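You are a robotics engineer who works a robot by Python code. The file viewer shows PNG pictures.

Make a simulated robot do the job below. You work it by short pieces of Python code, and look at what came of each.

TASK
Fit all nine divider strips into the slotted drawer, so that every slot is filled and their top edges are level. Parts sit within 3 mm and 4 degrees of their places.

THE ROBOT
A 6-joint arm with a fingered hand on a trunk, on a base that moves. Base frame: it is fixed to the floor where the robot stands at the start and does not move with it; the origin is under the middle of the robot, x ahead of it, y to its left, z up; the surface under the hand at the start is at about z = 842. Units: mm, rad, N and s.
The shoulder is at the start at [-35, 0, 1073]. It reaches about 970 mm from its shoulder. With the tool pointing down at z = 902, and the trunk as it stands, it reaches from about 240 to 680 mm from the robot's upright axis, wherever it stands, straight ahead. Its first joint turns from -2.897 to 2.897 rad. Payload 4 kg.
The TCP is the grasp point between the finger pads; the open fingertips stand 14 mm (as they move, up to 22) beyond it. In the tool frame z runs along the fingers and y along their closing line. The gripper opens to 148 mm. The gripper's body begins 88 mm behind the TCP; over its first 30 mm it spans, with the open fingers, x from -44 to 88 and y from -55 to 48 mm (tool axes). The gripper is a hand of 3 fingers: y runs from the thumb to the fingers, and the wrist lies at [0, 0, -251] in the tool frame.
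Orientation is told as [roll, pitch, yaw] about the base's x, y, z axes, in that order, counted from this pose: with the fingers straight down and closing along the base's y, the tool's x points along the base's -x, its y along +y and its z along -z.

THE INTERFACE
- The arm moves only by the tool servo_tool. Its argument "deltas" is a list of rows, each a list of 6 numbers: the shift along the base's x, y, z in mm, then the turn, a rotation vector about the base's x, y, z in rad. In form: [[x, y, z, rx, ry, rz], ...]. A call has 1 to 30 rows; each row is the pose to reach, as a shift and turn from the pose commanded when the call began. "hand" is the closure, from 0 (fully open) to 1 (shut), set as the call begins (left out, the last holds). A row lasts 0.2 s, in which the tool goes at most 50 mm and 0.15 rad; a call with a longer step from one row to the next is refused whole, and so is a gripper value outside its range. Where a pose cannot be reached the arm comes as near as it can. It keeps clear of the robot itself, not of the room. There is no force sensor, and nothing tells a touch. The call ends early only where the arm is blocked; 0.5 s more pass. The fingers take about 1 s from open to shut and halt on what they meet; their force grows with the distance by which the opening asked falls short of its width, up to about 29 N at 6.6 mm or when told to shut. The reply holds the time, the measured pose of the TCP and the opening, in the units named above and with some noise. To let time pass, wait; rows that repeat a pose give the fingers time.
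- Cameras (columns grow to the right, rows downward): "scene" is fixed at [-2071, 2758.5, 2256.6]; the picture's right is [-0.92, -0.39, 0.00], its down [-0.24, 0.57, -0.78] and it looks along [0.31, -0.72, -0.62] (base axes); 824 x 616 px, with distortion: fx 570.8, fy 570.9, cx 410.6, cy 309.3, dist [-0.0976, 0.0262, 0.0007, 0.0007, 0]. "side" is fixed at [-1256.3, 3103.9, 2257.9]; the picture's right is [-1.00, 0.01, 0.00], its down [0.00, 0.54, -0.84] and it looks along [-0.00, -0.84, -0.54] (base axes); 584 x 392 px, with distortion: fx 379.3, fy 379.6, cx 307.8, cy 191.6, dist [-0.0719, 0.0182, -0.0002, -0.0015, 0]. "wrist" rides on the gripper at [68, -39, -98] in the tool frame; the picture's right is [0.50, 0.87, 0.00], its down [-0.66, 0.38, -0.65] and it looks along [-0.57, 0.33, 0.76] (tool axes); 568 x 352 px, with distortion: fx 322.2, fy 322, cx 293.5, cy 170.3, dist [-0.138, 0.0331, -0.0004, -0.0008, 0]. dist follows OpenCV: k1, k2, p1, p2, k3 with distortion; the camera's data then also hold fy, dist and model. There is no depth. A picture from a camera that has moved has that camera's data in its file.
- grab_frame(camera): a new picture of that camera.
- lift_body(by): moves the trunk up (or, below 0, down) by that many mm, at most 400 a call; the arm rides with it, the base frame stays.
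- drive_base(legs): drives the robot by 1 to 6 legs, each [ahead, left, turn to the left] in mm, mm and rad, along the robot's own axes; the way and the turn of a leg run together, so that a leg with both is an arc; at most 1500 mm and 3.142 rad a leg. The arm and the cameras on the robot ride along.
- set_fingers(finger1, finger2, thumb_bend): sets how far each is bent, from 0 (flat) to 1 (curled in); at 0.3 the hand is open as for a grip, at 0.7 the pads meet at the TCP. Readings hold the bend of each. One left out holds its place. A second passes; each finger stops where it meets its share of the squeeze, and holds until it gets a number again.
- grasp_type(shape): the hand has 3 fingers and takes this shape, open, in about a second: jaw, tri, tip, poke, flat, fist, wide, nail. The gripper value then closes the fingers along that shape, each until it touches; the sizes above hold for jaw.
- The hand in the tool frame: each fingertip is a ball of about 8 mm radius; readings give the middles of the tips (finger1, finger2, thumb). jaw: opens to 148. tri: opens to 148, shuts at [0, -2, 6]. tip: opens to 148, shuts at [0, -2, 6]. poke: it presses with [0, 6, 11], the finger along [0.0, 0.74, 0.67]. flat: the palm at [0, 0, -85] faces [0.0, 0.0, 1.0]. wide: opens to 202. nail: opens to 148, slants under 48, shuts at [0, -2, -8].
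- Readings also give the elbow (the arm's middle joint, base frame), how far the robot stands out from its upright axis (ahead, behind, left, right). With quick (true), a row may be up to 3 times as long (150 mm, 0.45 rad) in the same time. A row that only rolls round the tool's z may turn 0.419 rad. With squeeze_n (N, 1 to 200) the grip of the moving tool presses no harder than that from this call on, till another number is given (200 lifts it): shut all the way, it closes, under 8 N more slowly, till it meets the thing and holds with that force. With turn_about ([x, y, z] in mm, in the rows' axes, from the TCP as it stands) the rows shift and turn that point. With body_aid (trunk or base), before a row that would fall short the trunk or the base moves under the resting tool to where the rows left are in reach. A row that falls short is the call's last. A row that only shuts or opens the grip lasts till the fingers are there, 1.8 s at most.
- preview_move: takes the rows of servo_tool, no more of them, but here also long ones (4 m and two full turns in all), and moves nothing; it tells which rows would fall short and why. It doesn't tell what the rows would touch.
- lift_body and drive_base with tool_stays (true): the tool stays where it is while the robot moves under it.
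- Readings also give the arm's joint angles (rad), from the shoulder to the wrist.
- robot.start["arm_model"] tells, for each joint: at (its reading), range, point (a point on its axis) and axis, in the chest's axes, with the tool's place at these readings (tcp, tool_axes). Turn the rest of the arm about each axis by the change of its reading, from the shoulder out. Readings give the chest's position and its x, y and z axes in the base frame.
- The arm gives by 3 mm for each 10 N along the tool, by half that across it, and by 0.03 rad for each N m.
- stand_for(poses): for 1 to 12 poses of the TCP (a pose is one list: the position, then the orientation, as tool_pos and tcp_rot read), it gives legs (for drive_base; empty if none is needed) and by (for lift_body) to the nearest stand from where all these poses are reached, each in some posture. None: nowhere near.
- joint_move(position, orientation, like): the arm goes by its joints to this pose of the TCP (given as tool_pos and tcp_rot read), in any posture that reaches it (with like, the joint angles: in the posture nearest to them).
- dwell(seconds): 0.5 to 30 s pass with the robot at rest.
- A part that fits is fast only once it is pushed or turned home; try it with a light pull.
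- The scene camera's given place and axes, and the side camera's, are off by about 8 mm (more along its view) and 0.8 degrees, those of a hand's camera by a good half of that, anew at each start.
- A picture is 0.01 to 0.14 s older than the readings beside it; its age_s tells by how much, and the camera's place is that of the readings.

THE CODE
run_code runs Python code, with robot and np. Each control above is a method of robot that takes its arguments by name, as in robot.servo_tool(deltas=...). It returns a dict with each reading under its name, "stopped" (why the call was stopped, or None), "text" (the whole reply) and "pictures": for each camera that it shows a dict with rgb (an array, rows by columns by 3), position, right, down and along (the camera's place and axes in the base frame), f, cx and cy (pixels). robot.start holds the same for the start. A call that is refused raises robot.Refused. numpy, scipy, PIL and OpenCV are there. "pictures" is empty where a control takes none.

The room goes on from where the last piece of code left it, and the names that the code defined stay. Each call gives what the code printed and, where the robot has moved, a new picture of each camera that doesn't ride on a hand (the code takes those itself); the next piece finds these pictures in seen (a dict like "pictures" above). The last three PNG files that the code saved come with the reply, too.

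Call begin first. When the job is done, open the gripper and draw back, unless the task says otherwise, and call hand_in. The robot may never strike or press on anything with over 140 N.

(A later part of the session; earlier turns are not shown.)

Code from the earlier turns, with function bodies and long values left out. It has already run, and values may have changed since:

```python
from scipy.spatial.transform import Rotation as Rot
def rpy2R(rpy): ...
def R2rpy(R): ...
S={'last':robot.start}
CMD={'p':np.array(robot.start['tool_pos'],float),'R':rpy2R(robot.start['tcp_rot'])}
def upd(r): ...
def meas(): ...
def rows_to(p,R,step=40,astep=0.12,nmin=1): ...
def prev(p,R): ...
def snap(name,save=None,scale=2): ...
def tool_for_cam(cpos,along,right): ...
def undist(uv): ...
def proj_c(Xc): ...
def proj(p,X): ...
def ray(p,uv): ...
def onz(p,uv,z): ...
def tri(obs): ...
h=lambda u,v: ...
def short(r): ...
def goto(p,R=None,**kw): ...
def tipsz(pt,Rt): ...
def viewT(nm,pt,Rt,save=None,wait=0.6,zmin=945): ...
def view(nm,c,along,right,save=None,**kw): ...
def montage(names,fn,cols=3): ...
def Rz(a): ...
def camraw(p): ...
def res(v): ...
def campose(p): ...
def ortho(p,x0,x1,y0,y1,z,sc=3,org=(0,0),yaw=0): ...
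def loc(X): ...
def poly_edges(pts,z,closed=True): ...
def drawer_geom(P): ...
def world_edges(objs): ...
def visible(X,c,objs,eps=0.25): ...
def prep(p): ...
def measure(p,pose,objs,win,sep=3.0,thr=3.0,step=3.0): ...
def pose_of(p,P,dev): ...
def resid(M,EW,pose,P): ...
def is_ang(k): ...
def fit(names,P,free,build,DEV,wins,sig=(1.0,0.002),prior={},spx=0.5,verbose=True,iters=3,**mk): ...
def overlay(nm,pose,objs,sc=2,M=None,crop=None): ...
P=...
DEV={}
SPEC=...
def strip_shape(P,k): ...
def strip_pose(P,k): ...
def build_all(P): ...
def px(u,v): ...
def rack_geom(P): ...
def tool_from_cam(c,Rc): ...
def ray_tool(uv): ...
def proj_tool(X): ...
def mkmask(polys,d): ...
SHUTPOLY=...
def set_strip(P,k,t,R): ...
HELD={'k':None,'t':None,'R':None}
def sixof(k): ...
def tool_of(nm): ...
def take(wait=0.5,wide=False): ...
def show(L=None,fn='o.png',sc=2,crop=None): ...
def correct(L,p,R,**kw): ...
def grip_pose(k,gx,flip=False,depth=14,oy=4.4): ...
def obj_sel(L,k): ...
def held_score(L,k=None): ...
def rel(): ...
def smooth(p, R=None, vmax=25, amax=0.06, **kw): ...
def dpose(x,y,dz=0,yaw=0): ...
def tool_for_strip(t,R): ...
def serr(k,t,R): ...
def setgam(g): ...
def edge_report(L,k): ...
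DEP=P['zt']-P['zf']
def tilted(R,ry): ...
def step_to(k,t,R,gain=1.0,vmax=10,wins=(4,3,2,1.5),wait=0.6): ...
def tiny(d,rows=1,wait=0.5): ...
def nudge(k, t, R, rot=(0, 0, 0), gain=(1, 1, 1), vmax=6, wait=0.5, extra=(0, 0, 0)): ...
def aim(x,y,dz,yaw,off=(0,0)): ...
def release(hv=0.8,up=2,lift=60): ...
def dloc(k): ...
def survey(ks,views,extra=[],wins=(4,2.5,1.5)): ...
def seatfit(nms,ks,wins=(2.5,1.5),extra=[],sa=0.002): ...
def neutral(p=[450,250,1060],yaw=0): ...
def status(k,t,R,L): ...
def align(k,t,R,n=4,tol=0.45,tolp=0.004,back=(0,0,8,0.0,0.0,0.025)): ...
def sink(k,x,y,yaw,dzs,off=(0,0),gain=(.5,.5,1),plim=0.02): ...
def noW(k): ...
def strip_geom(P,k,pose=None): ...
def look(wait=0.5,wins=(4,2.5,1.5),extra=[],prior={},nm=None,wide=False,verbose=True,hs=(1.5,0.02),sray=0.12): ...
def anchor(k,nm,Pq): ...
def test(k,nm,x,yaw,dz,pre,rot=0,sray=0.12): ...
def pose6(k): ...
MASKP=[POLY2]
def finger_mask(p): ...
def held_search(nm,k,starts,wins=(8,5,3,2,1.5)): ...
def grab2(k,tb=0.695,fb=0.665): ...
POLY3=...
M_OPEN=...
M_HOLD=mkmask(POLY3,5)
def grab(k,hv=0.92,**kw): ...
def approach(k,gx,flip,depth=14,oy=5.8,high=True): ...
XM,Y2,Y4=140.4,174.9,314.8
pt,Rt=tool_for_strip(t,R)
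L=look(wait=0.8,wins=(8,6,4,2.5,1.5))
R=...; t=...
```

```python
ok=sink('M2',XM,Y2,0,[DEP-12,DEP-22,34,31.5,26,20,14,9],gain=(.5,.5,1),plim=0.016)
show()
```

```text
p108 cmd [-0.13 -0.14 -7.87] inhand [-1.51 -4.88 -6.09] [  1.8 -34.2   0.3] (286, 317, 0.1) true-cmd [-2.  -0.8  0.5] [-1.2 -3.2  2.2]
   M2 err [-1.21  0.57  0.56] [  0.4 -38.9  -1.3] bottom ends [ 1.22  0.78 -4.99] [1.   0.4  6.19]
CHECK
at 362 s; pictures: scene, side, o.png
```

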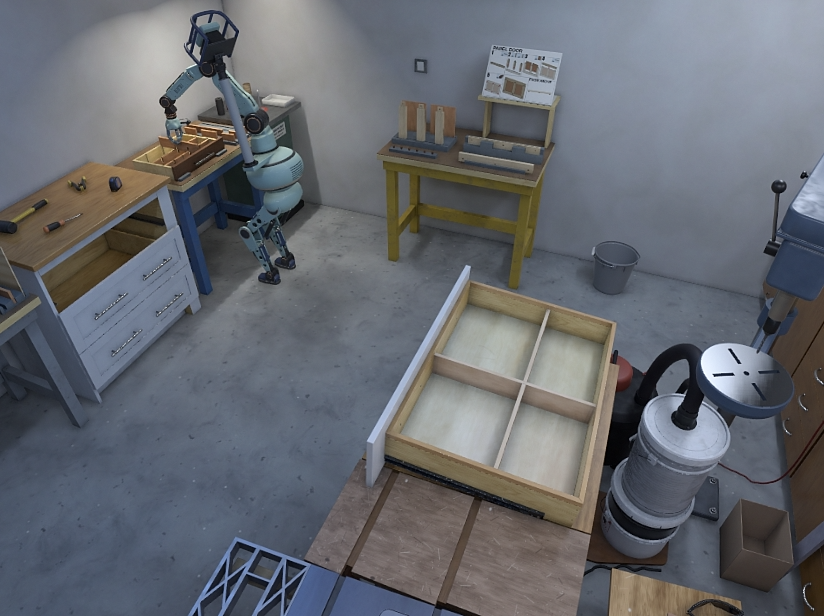

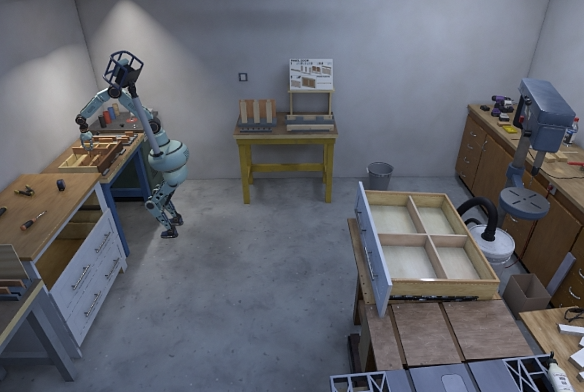

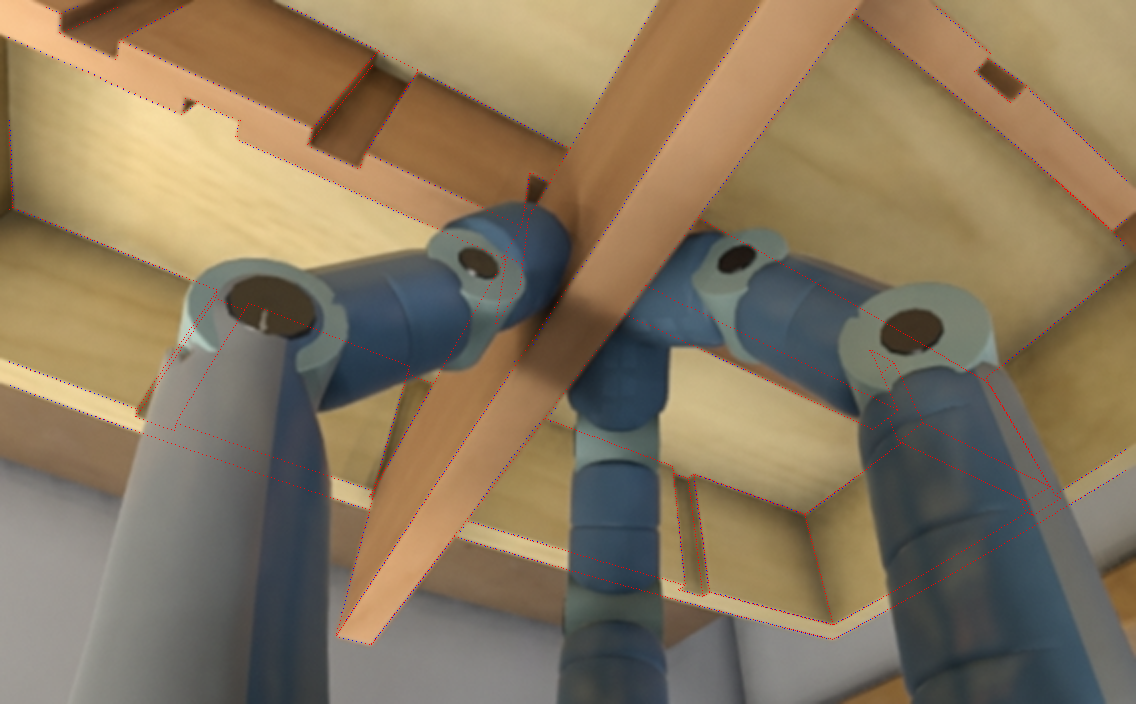

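```python
def dz_now(k):
    t,R=strip_pose(P,k); return (t+R@[0,0,-P['H']])[2]-P['zf']
def walk(k,x,y,yaw,goal,off=0.0,stepz=5,nmax=25,p0=0.0,plim=0.012):
    hl=P[SPEC[k]['L']]/2; stall=0
    for i in range(nmax):
        dz=dz_now(k); t,R=aim(x,y,dz,yaw,(off,0)); a,Ra=strip_pose(P,k); pitch=Rot.from_matrix(R.T@Ra).as_rotvec()[1]-p0
        if abs(pitch)>plim:
            s=np.sign(pitch); up=min(5,max(0,(abs(pitch)-plim*.7)*hl*.8)); off+=0.2*s; stall+=1
            print('  tilt %.0f mrad at dz %.1f: up %.1f, shift'%(pitch*1e3,dz,up))
            if stall>4: print('STALL'); return False
            t,R=aim(x,y,dz+up,yaw,(off,0))
            nudge(k,t,R,gain=(0,.4,1),extra=(0.6*s,0,0))
            continue
        stall=0
        if dz<goal+1.0: return True
        tz=max(goal,dz-stepz); t,R=aim(x,y,tz,yaw,(off,0))
        e,rv,ends=nudge(k,t,R,gain=(.4,.5,1))
        if e[2]>2.2: print('BLOCKED'); return False
    return False
ok=walk('M2',XM,Y2,0,32.5,off=-0.3,p0=-0.003); print(ok)
```

```text
tilt -36 mrad at dz 54.5: up 3.2, shift
p109 cmd [-0.6  -0.23  3.17] inhand [-1.55 -4.84 -5.83] [-0.6 -5.5  0.8] (278, 311, 0.09) true-cmd [-1.2 -1.3  0. ] [-0.9 -2.2  2.9]
   M2 err [-0.54 -0.1  -0.76] [ 3.2 -9.3 -1.3] bottom ends [ 0.02  0.27 -2.09] [ 0.01 -0.1   0.57]
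p110 cmd [-0.01 -0.04 -5.  ] inhand [-1.64 -4.87 -5.89] [-0.4 -4.8 -0.4] (277, 311, 0.1) true-cmd [-1.1 -1.1  0.6] [-1.  -2.2  3.2]
   M2 err [-0.34  0.01  0.68] [ 3.  -8.6  0.3] bottom ends [ 0.18  0.15 -0.55] [0.17 0.23 1.91]
p111 cmd [-0.07 -0.1  -5.  ] inhand [-1.56 -4.84 -5.81] [ 0.3 -4.4 -0.4] (271, 302, 0.09) true-cmd [-0.9 -0.9  0.5] [-0.9 -2.   3.4]
   M2 err [-0.28  0.12 -0.19] [ 2.3 -8.   0.5] bottom ends [ 0.2   0.19 -1.33] [0.19 0.33 0.96]
p112 cmd [-0.08 -0.13 -5.  ] inhand [-1.53 -4.88 -5.77] [-6.1 -2.8  2.2] (271, 298, 0.07) true-cmd [-0.4 -1.4  0.1] [-0.2 -2.1  3.2]
   M2 err [ 0.09 -0.51 -0.49] [ 9.5 -6.5 -2.3] bottom ends [ 0.48  0.39 -1.41] [ 0.48 -0.28  0.44]
p113 cmd [-0.19 -0.03 -5.  ] inhand [-1.59 -4.83 -5.79] [-1.3 -0.7  2.2] (276, 300, 0.07) true-cmd [-0.6 -1.2  0.7] [-0.8 -2.1  3.3]
   M2 err [-0.23 -0.3   0.62] [ 4.1 -4.3 -2.3] bottom ends [ 0.03  0.28 -0.  ] [ 0.02 -0.39  1.25]
p114 cmd [-0.01  0.03 -5.  ] inhand [-1.47 -4.79 -5.69] [ 0.  -1.4  2.5] (275, 298, 0.08) true-cmd [-0.6 -1.1  0.3] [-1.1 -1.8  3.2]
   M2 err [-0.3  -0.2  -0.49] [ 2.4 -4.8 -2.6] bottom ends [-0.02  0.32 -1.17] [-0.02 -0.43  0.2 ]
True
at 369 s; pictures: scene, side
```

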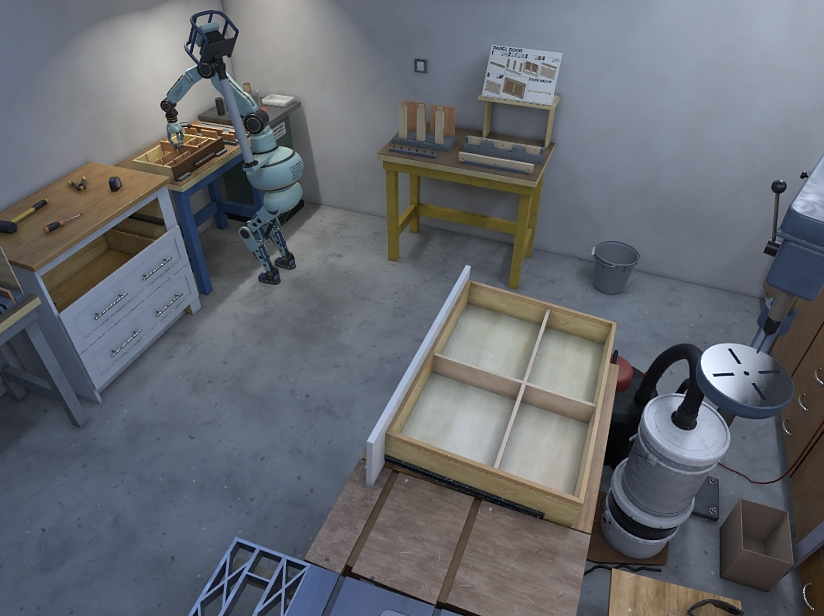

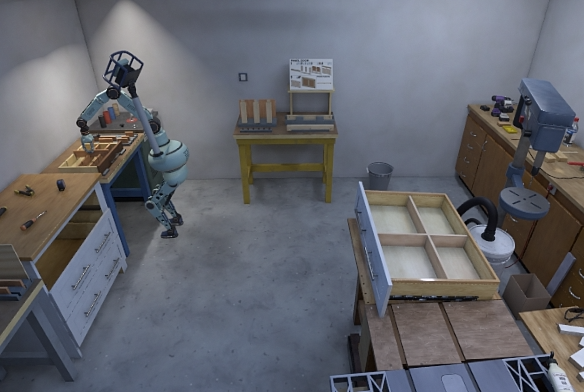

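```python
ok=walk('M2',XM,Y2,0,9,off=-0.2,p0=-0.003,stepz=4.5); print(ok,dz_now('M2')); show()
```

```text
p115 cmd [ 0.13  0.03 -4.5 ] inhand [-1.45 -4.78 -5.69] [ 0.2 -1.8  2.2] (274, 300, 0.08) true-cmd [-0.7 -1.1  0.9] [-1.1 -1.8  3.2]
   M2 err [-0.58 -0.14  0.59] [ 2.2 -5.2 -2.4] bottom ends [-0.26  0.33 -0.15] [-0.27 -0.35  1.34]
p116 cmd [ 0.11  0.01 -4.5 ] inhand [-1.41 -4.39 -5.65] [ 1.6 -1.9  2.7] (275, 301, 0.08) true-cmd [-0.5 -1.6  1. ] [ 0.1 -2.9  3.2]
   M2 err [-0.32 -0.19  0.03] [ 2.  -6.3 -2.9] bottom ends [ 0.07  0.34 -0.88] [ 0.06 -0.49  0.94]
p117 cmd [-0.03  0.04 -4.5 ] inhand [-1.41 -4.45 -5.65] [ 2.4 -2.3  2.9] (271, 297, 0.09) true-cmd [-1.  -1.5  1.4] [-0.9 -2.   3.1]
   M2 err [-0.84 -0.14  0.38] [ 0.2 -5.8 -3.1] bottom ends [-0.49  0.33 -0.45] [-0.5  -0.58  1.22]
p118 cmd [ 0.2   0.06 -4.5 ] inhand [-1.23 -4.45 -5.46] [ 1.7 -2.2  3.4] (267, 297, 0.08) true-cmd [-1.1 -1.5  0.6] [-1.  -1.7  3.3]
   M2 err [-0.92 -0.05 -0.9 ] [ 1.  -5.4 -3.5] bottom ends [-0.6   0.51 -1.68] [-0.6  -0.5  -0.12]
p119 cmd [ 0.24 -0.   -4.5 ] inhand [-1.14 -4.41 -5.37] [ 2.  -1.2  2.3] (272, 299, 0.08) true-cmd [-1.1 -1.3  0.7] [-1.3 -1.8  3.3]
   M2 err [-0.84  0.14 -0.05] [ 0.3 -4.5 -2.5] bottom ends [-0.56  0.51 -0.7 ] [-0.57 -0.21  0.61]
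True 9.620642194926177
at 375 s; pictures: scene, side, o.png
```

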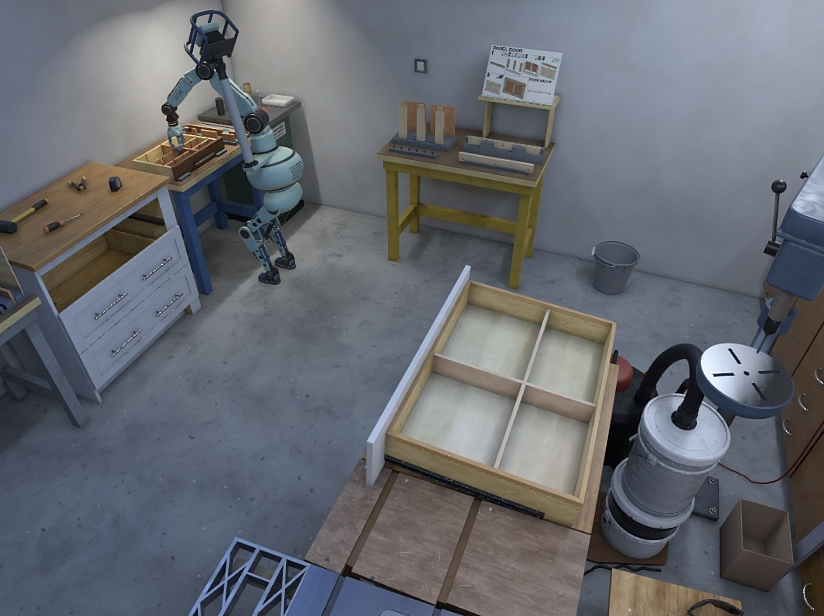

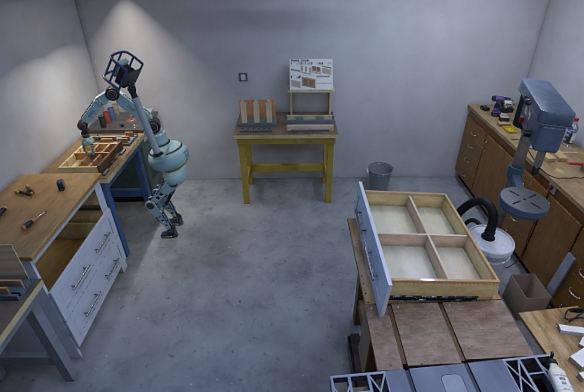

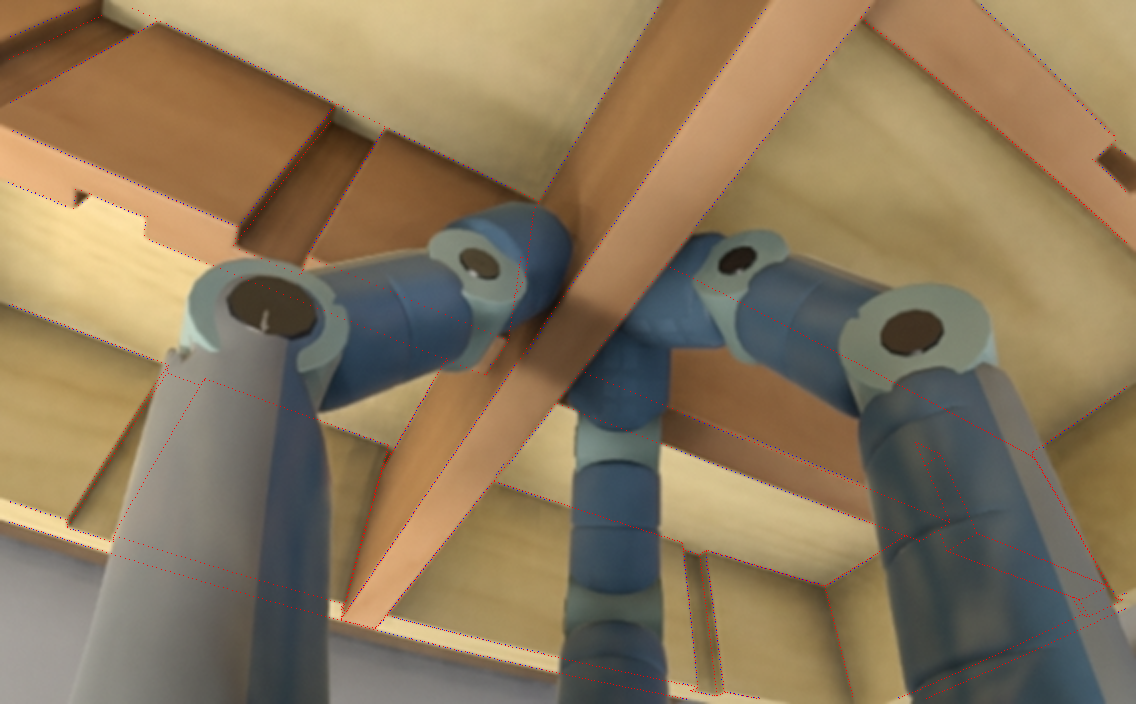

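```python
ok=walk('M2',XM,Y2,0,5,off=-0.2,p0=-0.003,stepz=4.5); print(ok,dz_now('M2'))
def release2(lift=45):
    k=HELD['k']; Rt=CMD['R']
    r=upd(robot.set_fingers(thumb_bend=0.61,finger1=0.685,finger2=0.685)); print(r['bend'],r['fingertips'])
    HELD['k']=None
    smooth(CMD['p']+Rt@[0,2.5,-2]); smooth(CMD['p']+[0,0,lift],vmax=14)
    P[k+'_z']=889.25;P[k+'_rx']=0;P[k+'_ry']=0
    MASKP[0]=M_OPEN|M_HOLD
    L=look(wins=(8,5,3,1.5),extra=sixof(k),prior={k+'_x':1,k+'_y':1,k+'_z':3,k+'_rx':0.005,k+'_ry':.02,k+'_yaw':0.005}); dloc(k); return L
release2(); show()
```

```text
p120 cmd [ 0.23 -0.08 -4.5 ] inhand [-1.28 -4.47 -5.48] [2.2 1.1 1.7] (269, 298, 0.09) true-cmd [-1.5 -1.1  1.8] [-0.6 -3.7  3. ]
   M2 err [-0.85  0.19  1.19] [ 0.8 -4.1 -2. ] bottom ends [-0.6   0.53  0.6 ] [-0.6  -0.06  1.79]
p121 cmd [ 0.24 -0.12 -1.32] inhand [-1.35 -4.53 -5.54] [2.1 2.4 2.2] (267, 294, 0.08) true-cmd [-1.7 -1.1  2.8] [ 0.6 -5.6  2.9]
   M2 err [-0.75  0.06  1.04] [ 2.  -4.7 -2.7] bottom ends [-0.47  0.57  0.36] [-0.47 -0.22  1.72]
p122 cmd [ 0.19 -0.09 -1.04] inhand [-1.4  -4.49 -5.56] [2.5 3.8 3.6] (268, 295, 0.08) true-cmd [-1.8 -1.1  3.7] [ 1.5 -7.   3.5]
   M2 err [-0.62  0.    0.94] [ 2.5 -4.8 -3.6] bottom ends [-0.33  0.66  0.25] [-0.33 -0.37  1.63]
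True 5.940828887440716
[0.69, 0.69, 0.61] [[9.3, 4.5, 4.3], [-8.1, 4.8, 5.6], [0.3, -23.3, 5.1]]
p123 tool [454.27 386.71 933.34] [-0.0023 -0.0045  0.0175] dev [0.2 1.2 0.6] [ 0.  -0.8  0.9] n 791 med 0.16 bad 0.04
M2 in drawer: x 139.50 y 174.47 top 889.22 yaw -0.8 roll -1.1 pitch -5.6 mrad
at 383 s; pictures: scene, side, o.png
```

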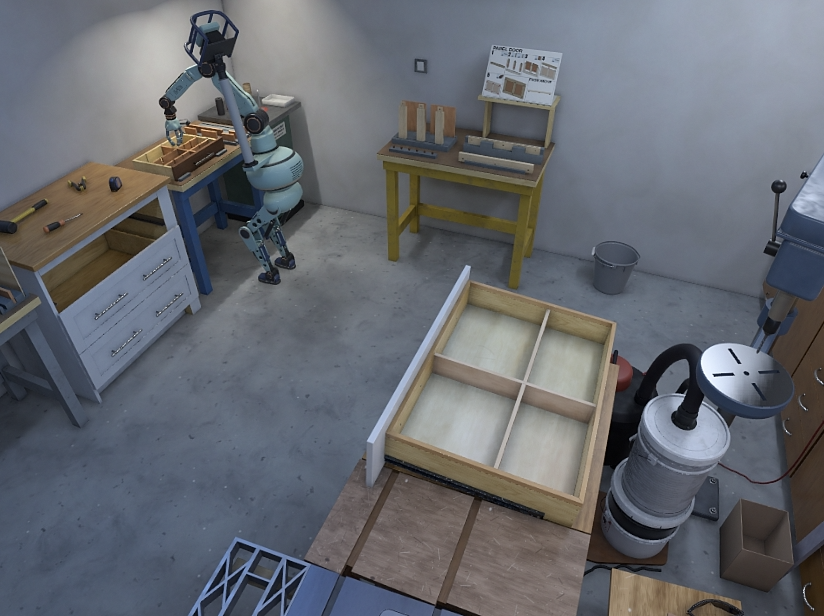

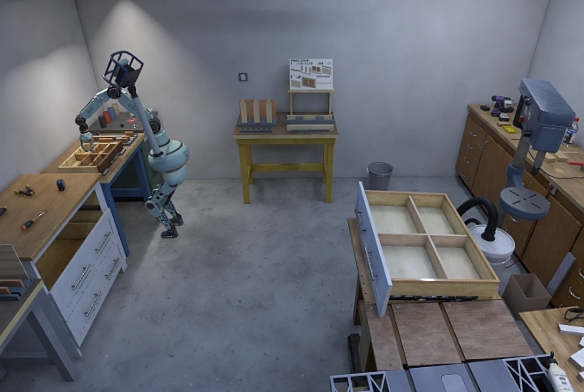

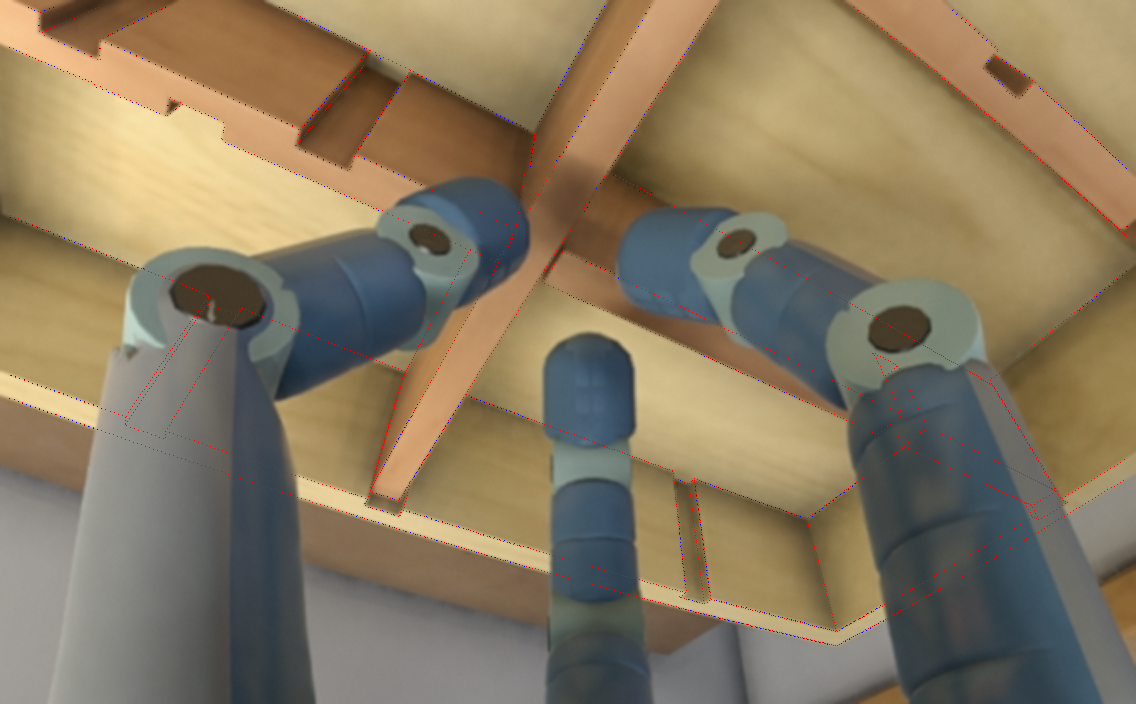

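```python
def resurvey(ks,cams=([440,300,1170],[440,490,1170]),obl=()):
    smooth([CMD['p'][0],CMD['p'][1],1040],vmax=40)
    upd(robot.grasp_type(shape='wide')); nms=[]
    for pt,Rt in obl:
        smooth(pt,rpy2R(Rt),vmax=45,amax=0.14); nms.append(take(0.6,wide=True))
    for c in cams:
        pt,Rt=tool_for_cam(c,[0,0,-1],[-1,0,0]); assert tipsz(pt,Rt)>940
        smooth(pt,Rt,vmax=45,amax=0.14); nms.append(take(0.6,wide=True))
    pr={}
    for k in ks: P[k+'_rx']=0;P[k+'_ry']=0; pr.update({k+'_rx':(0,0.001),k+'_ry':(0,0.002),k+'_yaw':0.01,k+'_x':2,k+'_y':2,k+'_z':(889.25,1.0)})
    out=fit(nms,P,[q for k in ks for q in sixof(k)],build_all,DEV,(3,2,1.5),sig=(0.7,0.0012),prior=pr,iters=2,step=2.0)
    for k in ks: dloc(k)
    return nms
def ready(yaw=0):
    neutral([450,250,1050],yaw); upd(robot.grasp_type(shape='jaw')); upd(robot.servo_tool(deltas=[[0]*6]*5,hand=0.8))
nms=resurvey(['A','B','M2'])
ready(-1.5)
gp,gR=approach('M4',2,True,depth=12); show()
```

```text
win 3 n 3782 med|r| 0.105 >1px 0.061
win 2 n 3754 med|r| 0.101 >1px 0.054
win 1.5 n 3690 med|r| 0.098 >1px 0.037
A in drawer: x 68.26 y 199.71 top 888.36 yaw 0.4 roll 0.2 pitch 0.4 mrad
B in drawer: x 162.46 y 200.04 top 888.20 yaw 0.3 roll 0.1 pitch 1.3 mrad
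M2 in drawer: x 136.39 y 174.71 top 889.37 yaw -0.4 roll 0.0 pitch 0.8 mrad
p126 tool [551.36  31.68 913.48] [-0.0011 -0.0024 -3.1168] dev [-1.2  0.7  0.2] [-0.2  0.9  1. ] n 285 med 0.14 bad 0.11
err [-0.88 -0.93  0.31]
p127 tool [551.79  32.43 905.37] [-0.0016 -0.0033 -3.1169] dev [-0.3 -0.7  0.5] [-0.5  0.9  0.4] n 312 med 0.14 bad 0.11
err [-0.44 -0.18  0.21]
p128 tool [551.23  32.86 881.01] [-0.0015 -0.0028 -3.1169] dev [-1.1  0.1 -0.4] [0.2 0.5 1.1] n 293 med 0.12 bad 0.08
err [-1.01  0.25 -0.15]
at 412 s; pictures: scene, side, o.png
```

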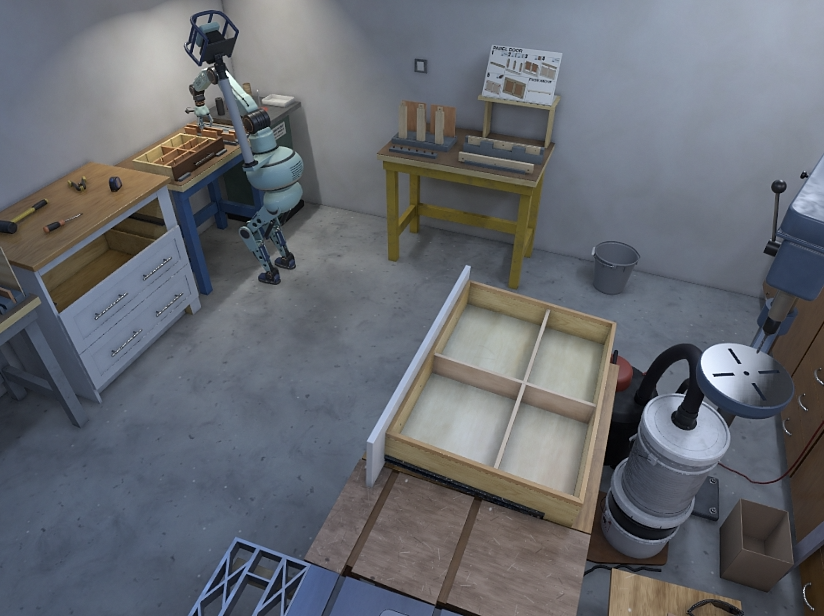

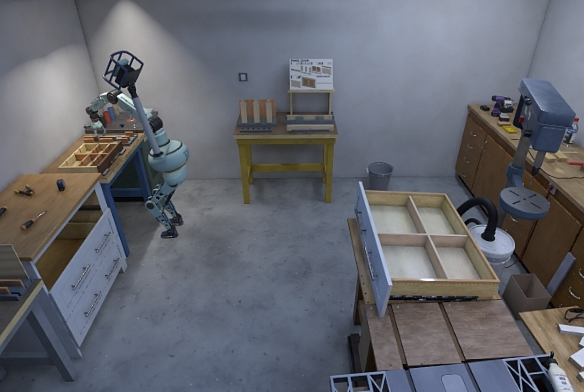

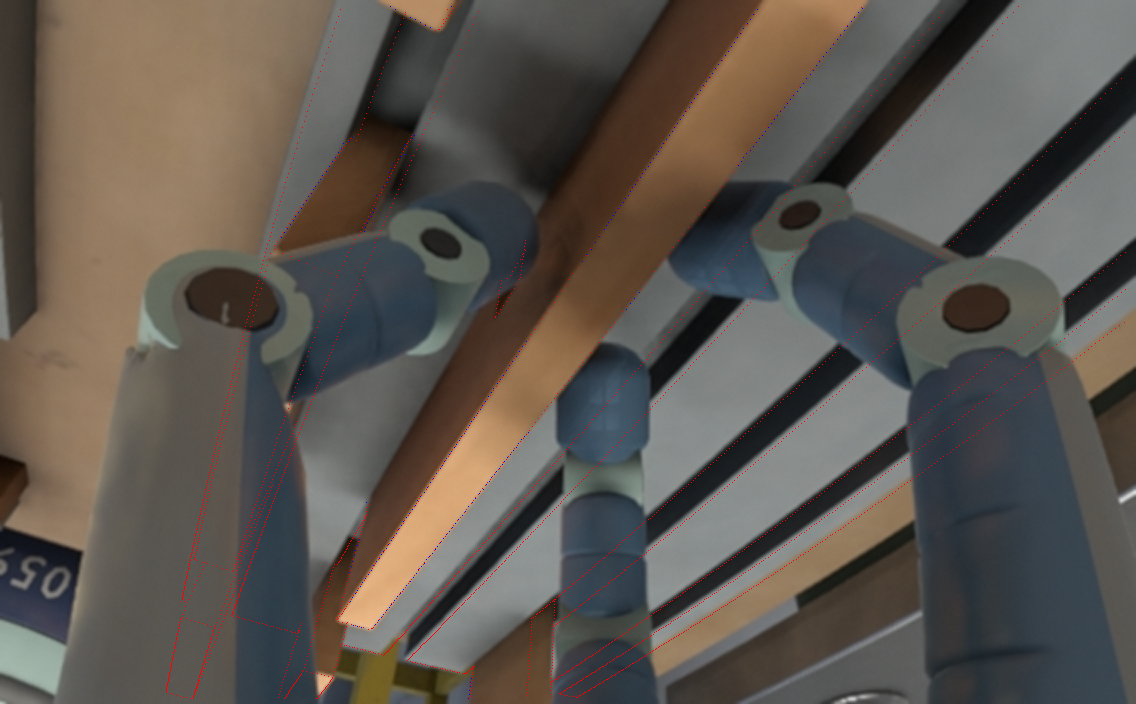

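```python
def put(k,x,y):
    t=np.array([P['dx'],P['dy'],0])+Rz(P['dyaw'])@[x,y,0]; P[k+'_x'],P[k+'_y']=t[:2]; P[k+'_z']=889.25; P[k+'_rx']=0; P[k+'_ry']=0
put('M2',139.8,174.65); P['A_z']=P['B_z']=889.25; P['A_ry']=P['B_ry']=0
L=grab('M4')
smooth(CMD['p']+[0,0,7],vmax=3)
L=look(wins=(6,4,2.5,1.5)); print(pose6('M4'),held_score(L),S['last']['fingertips'])
smooth(CMD['p']+[0,0,20],vmax=7)
L=look(wins=(8,6,4,2.5,1.5)); print(pose6('M4'),held_score(L),S['last']['fingertips']); show(fn='o1.png')
smooth(CMD['p']+[0,0,90])
t,R=dpose(XM,Y4,DEP+25,np.pi); pt,Rt=tool_for_strip(t,R); print(pt,R2rpy(Rt))
smooth([480,300,CMD['p'][2]],vmax=35)
smooth([470,400,CMD['p'][2]],Rz(np.pi/2)@CMD['R'],vmax=35,amax=0.1)
smooth([pt[0],pt[1],CMD['p'][2]],Rt,vmax=35,amax=0.1)
smooth(pt,Rt)
L=look(wait=0.8,wins=(8,6,4,2.5,1.5)); print(held_score(L)); serr('M4',t,R); show()
```

```text
w 16.3 [0.71, 0.71, 0.65] [[5.2, 5.9, 1.8], [-6.0, 6.7, 3.0], [0.2, -15.7, 5.6]]
p129 tool [551.39  32.85 881.2 ] [-0.001  -0.0027 -3.1174] dev [-0.9  0.2  0.1] [-0.4  0.1  0.6] n 321 med 0.12 bad 0.04
   in hand [-2.12 -5.9  -7.51] chg [ 0.16 -0.65 -0.95] [ 3.  10.8 -2.9] Th 11.43 sd [0.52 0.16 0.68 1.84 6.27 4.12]
[549.15, 38.7, 888.72, 0.0313, 0.0019, -0.0109] (255, 264, 0.11) [-2.  -0.8  0.5]
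p130 tool [551.44  32.29 887.54] [-0.0014 -0.0027 -3.1167] dev [ 0.1  0.1 -0.9] [-0.8 -0.1  1.1] n 349 med 0.13 bad 0.05
   in hand [-2.3  -6.47 -7.6 ] chg [-0.18 -0.57 -0.09] [ 0.9  9.5 -0.5] Th 11.39 sd [0.48 0.16 0.42 1.84 5.31 4.09]
[549.0, 38.69, 895.16, 0.0326, 0.0031, -0.0204] (267, 273, 0.1) [[6.3, 4.6, 3.5], [-6.9, 5.2, 1.6], [-0.3, -17.8, 5.6]]
p131 tool [552.26  32.6  908.88] [-0.0014 -0.002  -3.1165] dev [-0.3 -0.3  0.5] [-0.9  0.5 -0.8] n 318 med 0.09 bad 0.03
   in hand [-1.26 -6.14 -6.65] chg [1.04 0.33 0.95] [-6.2 -9.8  6.6] Th 11.46 sd [0.68 0.21 0.63 2.21 3.58 5.87]
[550.85, 38.7, 915.55, 0.0262, -0.0031, -0.0113] (216, 219, 0.07) [[6.3, 4.6, 3.5], [-6.9, 5.2, 1.6], [-0.3, -17.8, 5.6]]
[450.52841416 525.53009625 973.34835026] [-0.00447566 -0.01323918  0.02689867]
p132 tool [448.75 524.36 973.87] [-0.001  -0.0114  0.0265] dev [-0.2 -0.8  0.4] [ 1.3  0.5 -0.2] n 988 med 0.09 bad 0.03
   in hand [-0.74 -6.13 -6.11] chg [0.52 0.01 0.55] [-14.1   2.1   9.7] Th 11.40 sd [0.38 0.16 0.31 1.19 1.43 3.  ]
(296, 316, 0.07)
   M4 err [ 2.31  1.14 -0.06] [-17.8  -3.9  -9.9] bottom ends [ 2.54  1.49 -0.62] [ 2.53 -1.35  0.52]
at 435 s; pictures: scene, side, o1.png, o.png
```

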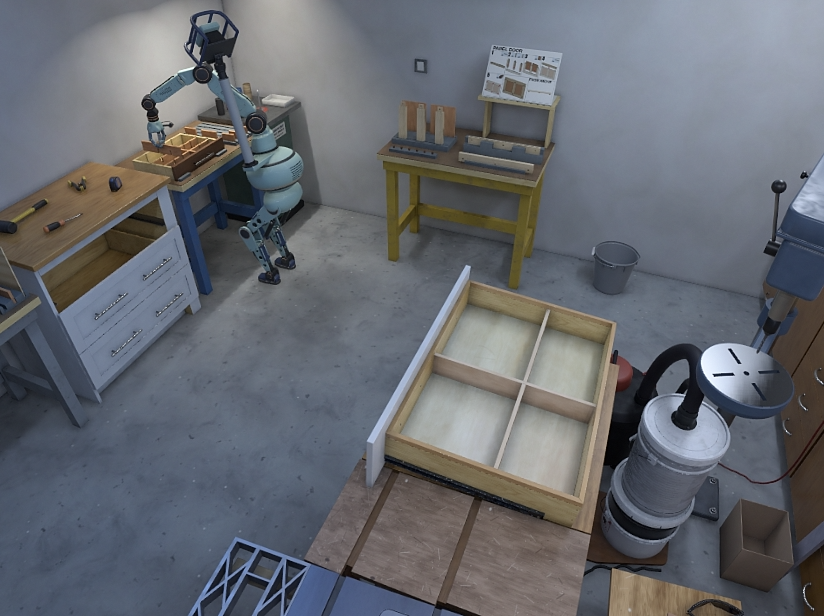

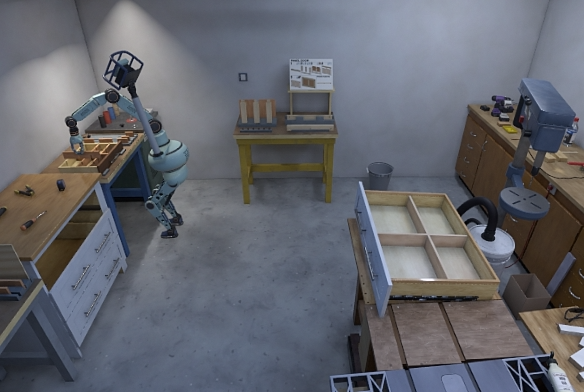

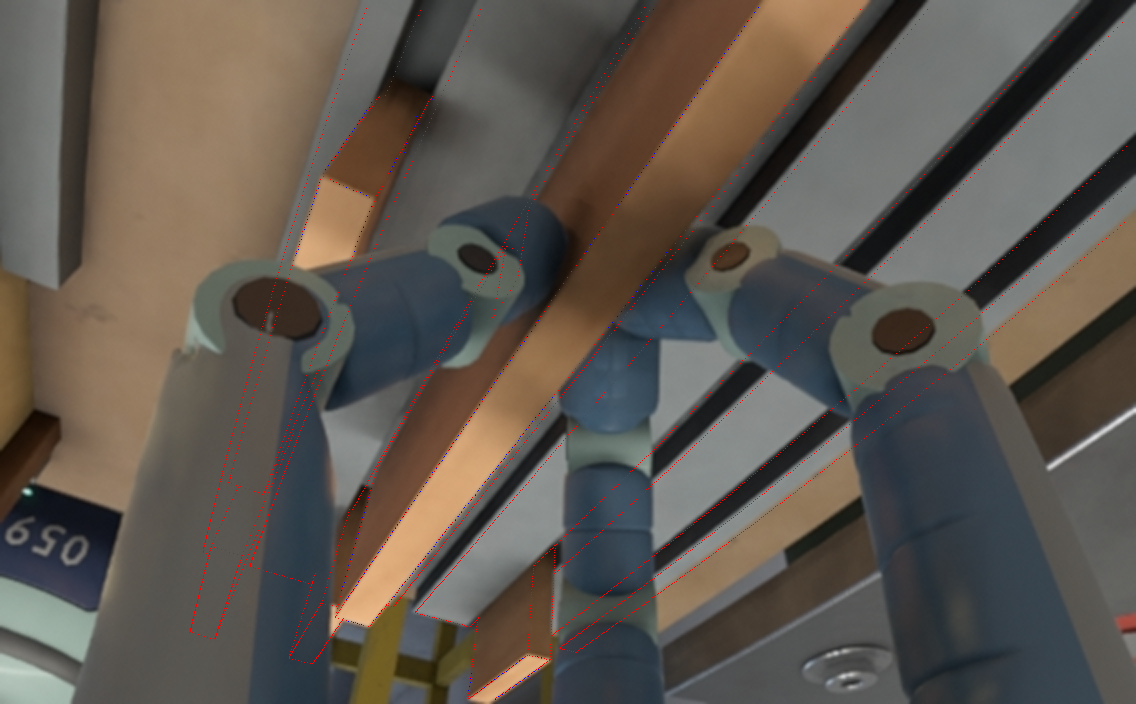

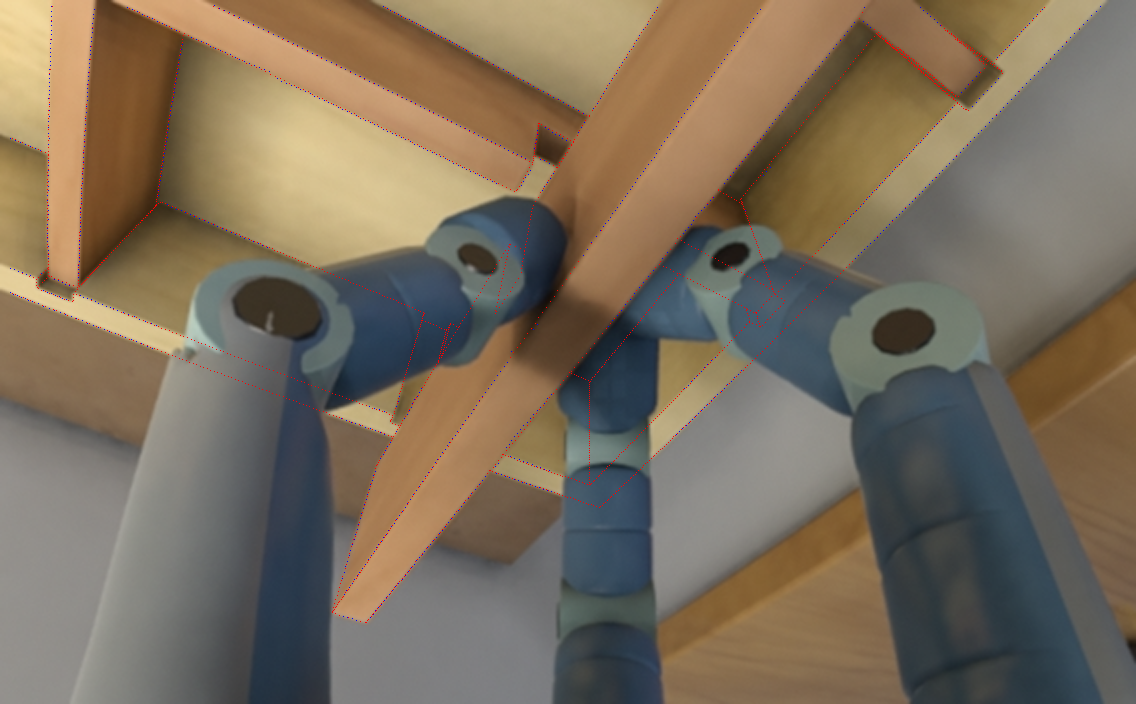

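```python
HELD['R0']=HELD['R'].copy(); XM=140.2
t,R=dpose(XM,Y4,DEP+9,np.pi)
align('M4',t,R,n=4,tol=0.4,back=(0,0,8,0,0,0.025))
def enter(k,x,y,yaw,top,tol=0.6,n=5):
    t,R=dpose(x,y,top+4,yaw); nudge(k,t,R,gain=(.8,.7,1))
    t,R=dpose(x,y,top+1.8,yaw)
    for i in range(n):
        e,rv,ends=nudge(k,t,R,gain=(.6,.6,.8))
        if max(abs(ends[0][0]),abs(ends[0][1]),abs(ends[1][1]))<tol: break
    t,R=dpose(x,y,top-3.5,yaw); return nudge(k,t,R,gain=(.5,.5,1))
e,rv,ends=enter('M4',XM,Y4,np.pi,DEP,tol=0.7)
```

```text
p133 inhand [-0.55 -6.07 -5.92] [-0.1 -1.6  0.6] (300, 321, 0.1) true-cmd [-1.3 -0.9  1.1] [4.1 0.5 4.1]
   M4 err [-0.31 -0.31  0.42] [-0.7  3.2  4. ] bottom ends [-0.49 -0.93  0.88] [-0.5   0.22 -0.04]
p134 inhand [-0.56 -6.07 -5.93] [-0.2 -1.5  0.7] (299, 321, 0.1) true-cmd [-2.  -1.   0.6] [3.4 2.9 2.2]
   M4 err [ 0.65  0.01 -0.46] [ 0.4 -1.9 -1.2] bottom ends [ 0.76  0.21 -0.74] [ 0.76 -0.14 -0.18]
p135 cmd [-0.61 -0.02 -4.54] inhand [-0.52 -6.06 -5.9 ] [-0.  -1.8  0.8] (291, 316, 0.09) true-cmd [-2.5 -0.9  1.1] [3.2 3.  2.2]
   M4 err [ 0.56 -0.16  0.54] [ 0.7 -1.8 -1.3] bottom ends [0.67 0.07 0.28] [ 0.67 -0.31  0.8 ]
p136 cmd [-0.4   0.07 -2.19] inhand [-0.58 -6.08 -5.95] [-0.1 -1.4  0.6] (286, 314, 0.09) true-cmd [-2.  -1.4  0.9] [3.4 2.9 2.4]
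   M4 err [-0.39  0.5   0.4 ] [ 0.5 -2.1 -0.9] bottom ends [-0.26  0.67  0.09] [-0.26  0.39  0.7 ]
p137 cmd [ 0.13 -0.27 -5.7 ] inhand [-0.55 -6.08 -5.93] [-0.1 -1.6  0.7] (292, 316, 0.1) true-cmd [-1.3 -1.4  1.2] [3.8 3.  2.6]
   M4 err [-0.89  0.26  0.24] [ 0.1 -2.  -0.8] bottom ends [-0.77  0.39 -0.05] [-0.77  0.15  0.53]
at 443 s; pictures: scene, side
```

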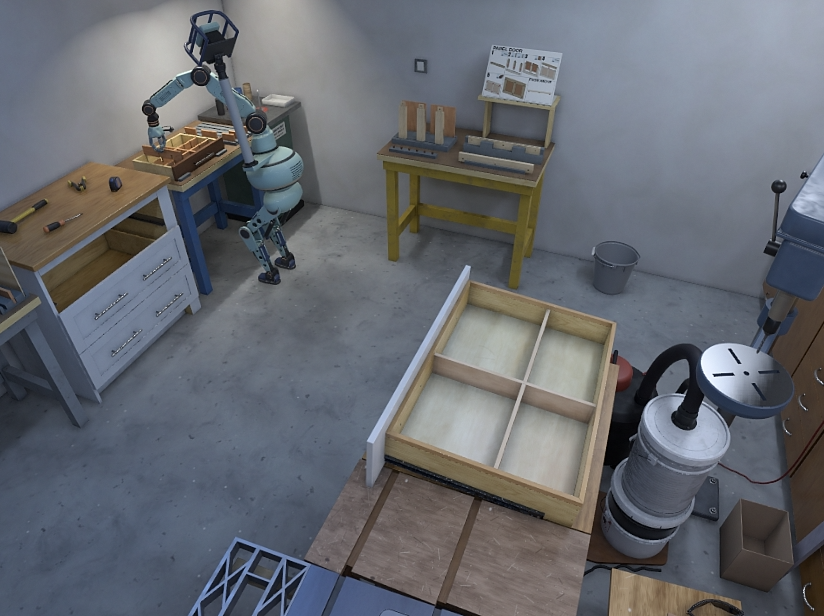

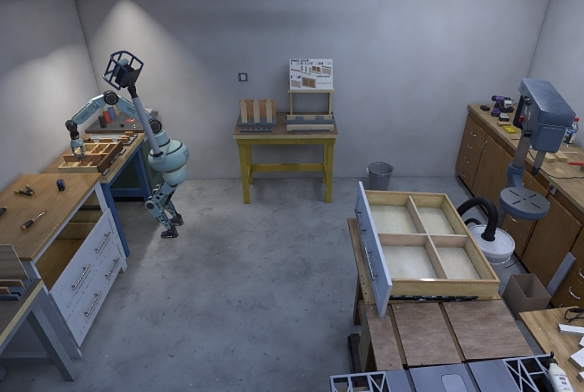

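```python
ok=walk('M4',XM,Y4,np.pi,7.5,off=0.0,p0=-0.001,stepz=5,nmax=22); print(ok,dz_now('M4'))
```

```text
p138 cmd [ 0.31 -0.13 -5.  ] inhand [-0.58 -6.08 -5.96] [ 0.9 -2.1  1. ] (291, 312, 0.11) true-cmd [-1.8 -0.7  1.9] [3.2 3.  2.4]
   M4 err [-0.2  -0.66  0.72] [ 1.7 -1.5 -1.3] bottom ends [-0.11 -0.38  0.5 ] [-0.11 -0.75  0.94]
p139 cmd [ 0.04  0.28 -5.  ] inhand [-0.54 -6.05 -5.93] [ 2.3 -4.   1.1] (291, 310, 0.11) true-cmd [-2.1 -0.4  0.7] [2.7 3.3 2.4]
   M4 err [ 0.21 -0.69 -1.26] [ 3.5  0.2 -1.4] bottom ends [ 0.2  -0.27 -1.24] [ 0.2  -0.68 -1.28]
p140 cmd [-0.08  0.24 -5.  ] inhand [-0.44 -6.05 -5.82] [-0.7 -4.4  1.5] (289, 308, 0.1) true-cmd [-1.8 -1.1  0.2] [3.  3.4 2.6]
   M4 err [-0.03  0.22 -0.59] [ 0.3  0.4 -1.6] bottom ends [-0.05  0.46 -0.53] [-0.05  0.01 -0.65]
p141 cmd [ 0.02 -0.12 -5.  ] inhand [-0.51 -6.07 -5.9 ] [-0.2 -4.6  2.1] (287, 304, 0.09) true-cmd [-1.9 -0.7  1.1] [2.8 3.2 2.5]
   M4 err [-0.06 -0.26  1.04] [ 0.9  0.8 -2.3] bottom ends [-0.11  0.12  1.15] [-0.11 -0.53  0.92]
p142 cmd [ 0.04  0.1  -5.  ] inhand [-0.4  -6.04 -5.86] [ -2.5 -11.3   1.4] (287, 303, 0.1) true-cmd [-2.  -1.2  1.1] [3.2 3.1 2.6]
   M4 err [ 0.22  0.37 -0.06] [-1.8  7.6 -1.4] bottom ends [-0.23  0.46  1.03] [-0.23  0.06 -1.15]
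p143 cmd [ 0.09 -0.13 -5.  ] inhand [-0.05 -5.98 -5.81] [ -2.9 -36.9   1.1] (295, 311, 0.1) true-cmd [-2.5 -1.4  2. ] [2.9 3.3 1.8]
   M4 err [1.2  0.34 0.82] [-2.2 33.  -1.3] bottom ends [-0.69  0.41  5.59] [-0.84  0.01 -3.89]
  tilt 34 mrad at dz 33.3: up 2.9, shift
p144 cmd [ 0.6  -0.08  2.94] inhand [ 0.06 -5.94 -5.64] [  0.3 -30.8   1.9] (291, 308, 0.1) true-cmd [-1.8 -1.2  0.1] [2.1 2.9 1.9]
   M4 err [ 0.99  0.04 -2.08] [ 1.9 27.3 -2.2] bottom ends [-0.59  0.47  1.87] [-0.7  -0.16 -5.99]
  tilt 28 mrad at dz 34.2: up 2.3, shift
p145 cmd [ 0.6  -0.06  2.29] inhand [-0.18 -5.96 -5.67] [ -1.1 -11.7   2.2] (287, 306, 0.11) true-cmd [-1.1 -1.3 -0. ] [2.6 3.3 2.6]
   M4 err [ 0.43  0.1  -0.12] [ 0.1  7.9 -2.2] bottom ends [-0.03  0.42  1.01] [-0.04 -0.2  -1.25]
p146 cmd [ 0.02 -0.05 -5.  ] inhand [-0.3  -6.   -5.77] [ -1.4 -10.6   1.8] (288, 303, 0.1) true-cmd [-0.9 -1.2  0.7] [2.7 3.2 2.5]
   M4 err [0.15 0.03 0.77] [-0.2  6.8 -1.8] bottom ends [-0.25  0.27  1.75] [-0.26 -0.24 -0.21]
p147 cmd [ 0.1  -0.01 -5.  ] inhand [-0.25 -5.97 -5.7 ] [ -1.  -11.1   2. ] (284, 300, 0.09) true-cmd [-1.1 -1.3  1.1] [2.9 3.2 2.8]
   M4 err [0.52 0.1  0.39] [-0.   7.3 -1.8] bottom ends [0.09 0.36 1.44] [ 0.08 -0.15 -0.66]
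p148 cmd [-0.03 -0.05 -5.  ] inhand [-0.1  -5.94 -5.63] [ -1.  -16.6   2.4] (286, 307, 0.11) true-cmd [-1.8 -1.6  0.8] [2.7 3.  2.6]
   M4 err [ 1.32  0.28 -0.42] [ 0.1 13.  -2.3] bottom ends [0.55 0.61 1.45] [ 0.53 -0.04 -2.29]
  tilt 14 mrad at dz 22.1: up 0.6, shift
p149 cmd [ 0.6  -0.11  0.64] inhand [-0.02 -5.93 -5.58] [  0.9 -18.4   2.5] (290, 310, 0.11) true-cmd [-1.2 -0.9  0.7] [2.8 3.  3.3]
   M4 err [ 1.21 -0.53 -0.18] [ 1.9 14.9 -1.6] bottom ends [ 0.34 -0.19  1.97] [ 0.31 -0.64 -2.31]
  tilt 16 mrad at dz 22.6: up 0.9, shift
p150 cmd [0.6  0.16 0.86] inhand [-0.15 -6.   -5.74] [ -1.6 -22.8   3. ] (293, 311, 0.1) true-cmd [-1.  -0.9  0.3] [3.3 1.9 3.1]
   M4 err [ 1.25 -0.29 -0.21] [-1.1 20.4 -2.1] bottom ends [ 0.07 -0.04  2.73] [ 0.01 -0.66 -3.12]
  tilt 21 mrad at dz 23.3: up 1.5, shift
p151 cmd [0.6  0.14 1.49] inhand [-0.01 -5.92 -5.74] [  3.4 -34.5   4.4] (291, 311, 0.1) true-cmd [-0.7 -1.1  0.7] [3.8 1.5 3.3]
   M4 err [ 1.52 -0.06  0.38] [ 3.3 32.5 -3.3] bottom ends [-0.35  0.61  5.08] [-0.5  -0.33 -4.26]
  tilt 33 mrad at dz 25.2: up 2.9, shift
p152 cmd [ 0.6  -0.05  2.89] inhand [ 0.01 -5.97 -5.85] [  4.9 -46.6   3.9] (291, 308, 0.11) true-cmd [-0.5 -1.1 -0.2] [3.8 0.7 3. ]
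   M4 err [ 1.71 -0.08 -0.79] [ 4.7 45.4 -2.8] bottom ends [-0.84  0.6   5.8 ] [-1.14 -0.19 -7.25]
  tilt 46 mrad at dz 27.3: up 4.4, shift
STALL
False 27.34734385317688
at 461 s; pictures: scene, side
```

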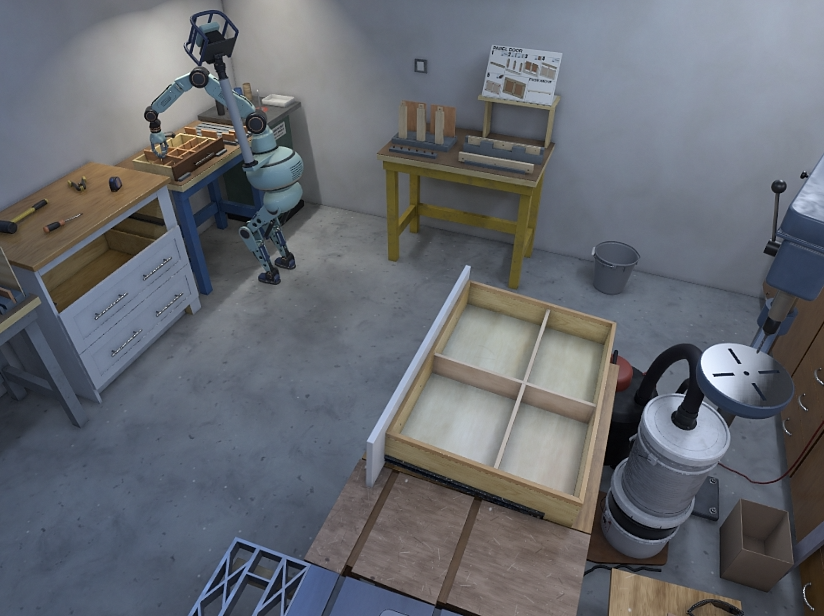

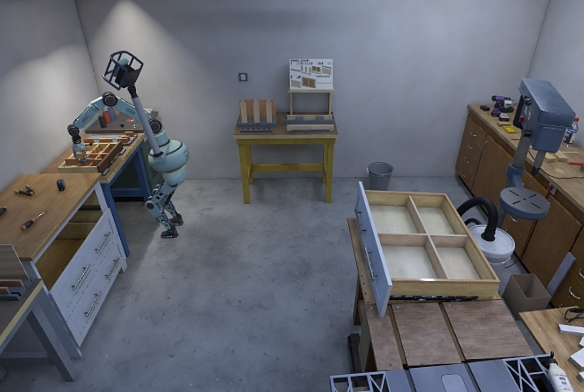

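```python
t,R=aim(XM,Y4,23,np.pi,(0.3,0))
nudge('M4',t,R,gain=(0,0,0),extra=(-1.2,0,-3.5))
nudge('M4',t,R,gain=(0,0,0),extra=(-1.5,0,-2))
```

```text
p153 cmd [-1.2 -0.  -3.5] inhand [ 0.05 -5.86 -5.68] [  9.4 -33.2   3.4] (290, 308, 0.11) true-cmd [-1.5 -1.   0.7] [2.9 2.9 3.1]
   M4 err [ 2.41 -0.26  1.5 ] [10.1 29.8 -2.6] bottom ends [0.69 0.69 5.82] [ 0.56 -0.   -2.76]
p154 cmd [-1.5  0.  -2. ] inhand [ 0.15 -5.85 -5.54] [  6.1 -28.8   3.5] (286, 309, 0.1) true-cmd [-1.9 -1.4  0.6] [3.4 4.  2.3]
   M4 err [ 1.51  0.11 -0.78] [ 6.4 24.3 -3.5] bottom ends [0.1  0.99 2.74] [ 0.02  0.   -4.26]
at 463 s; pictures: scene, side
```

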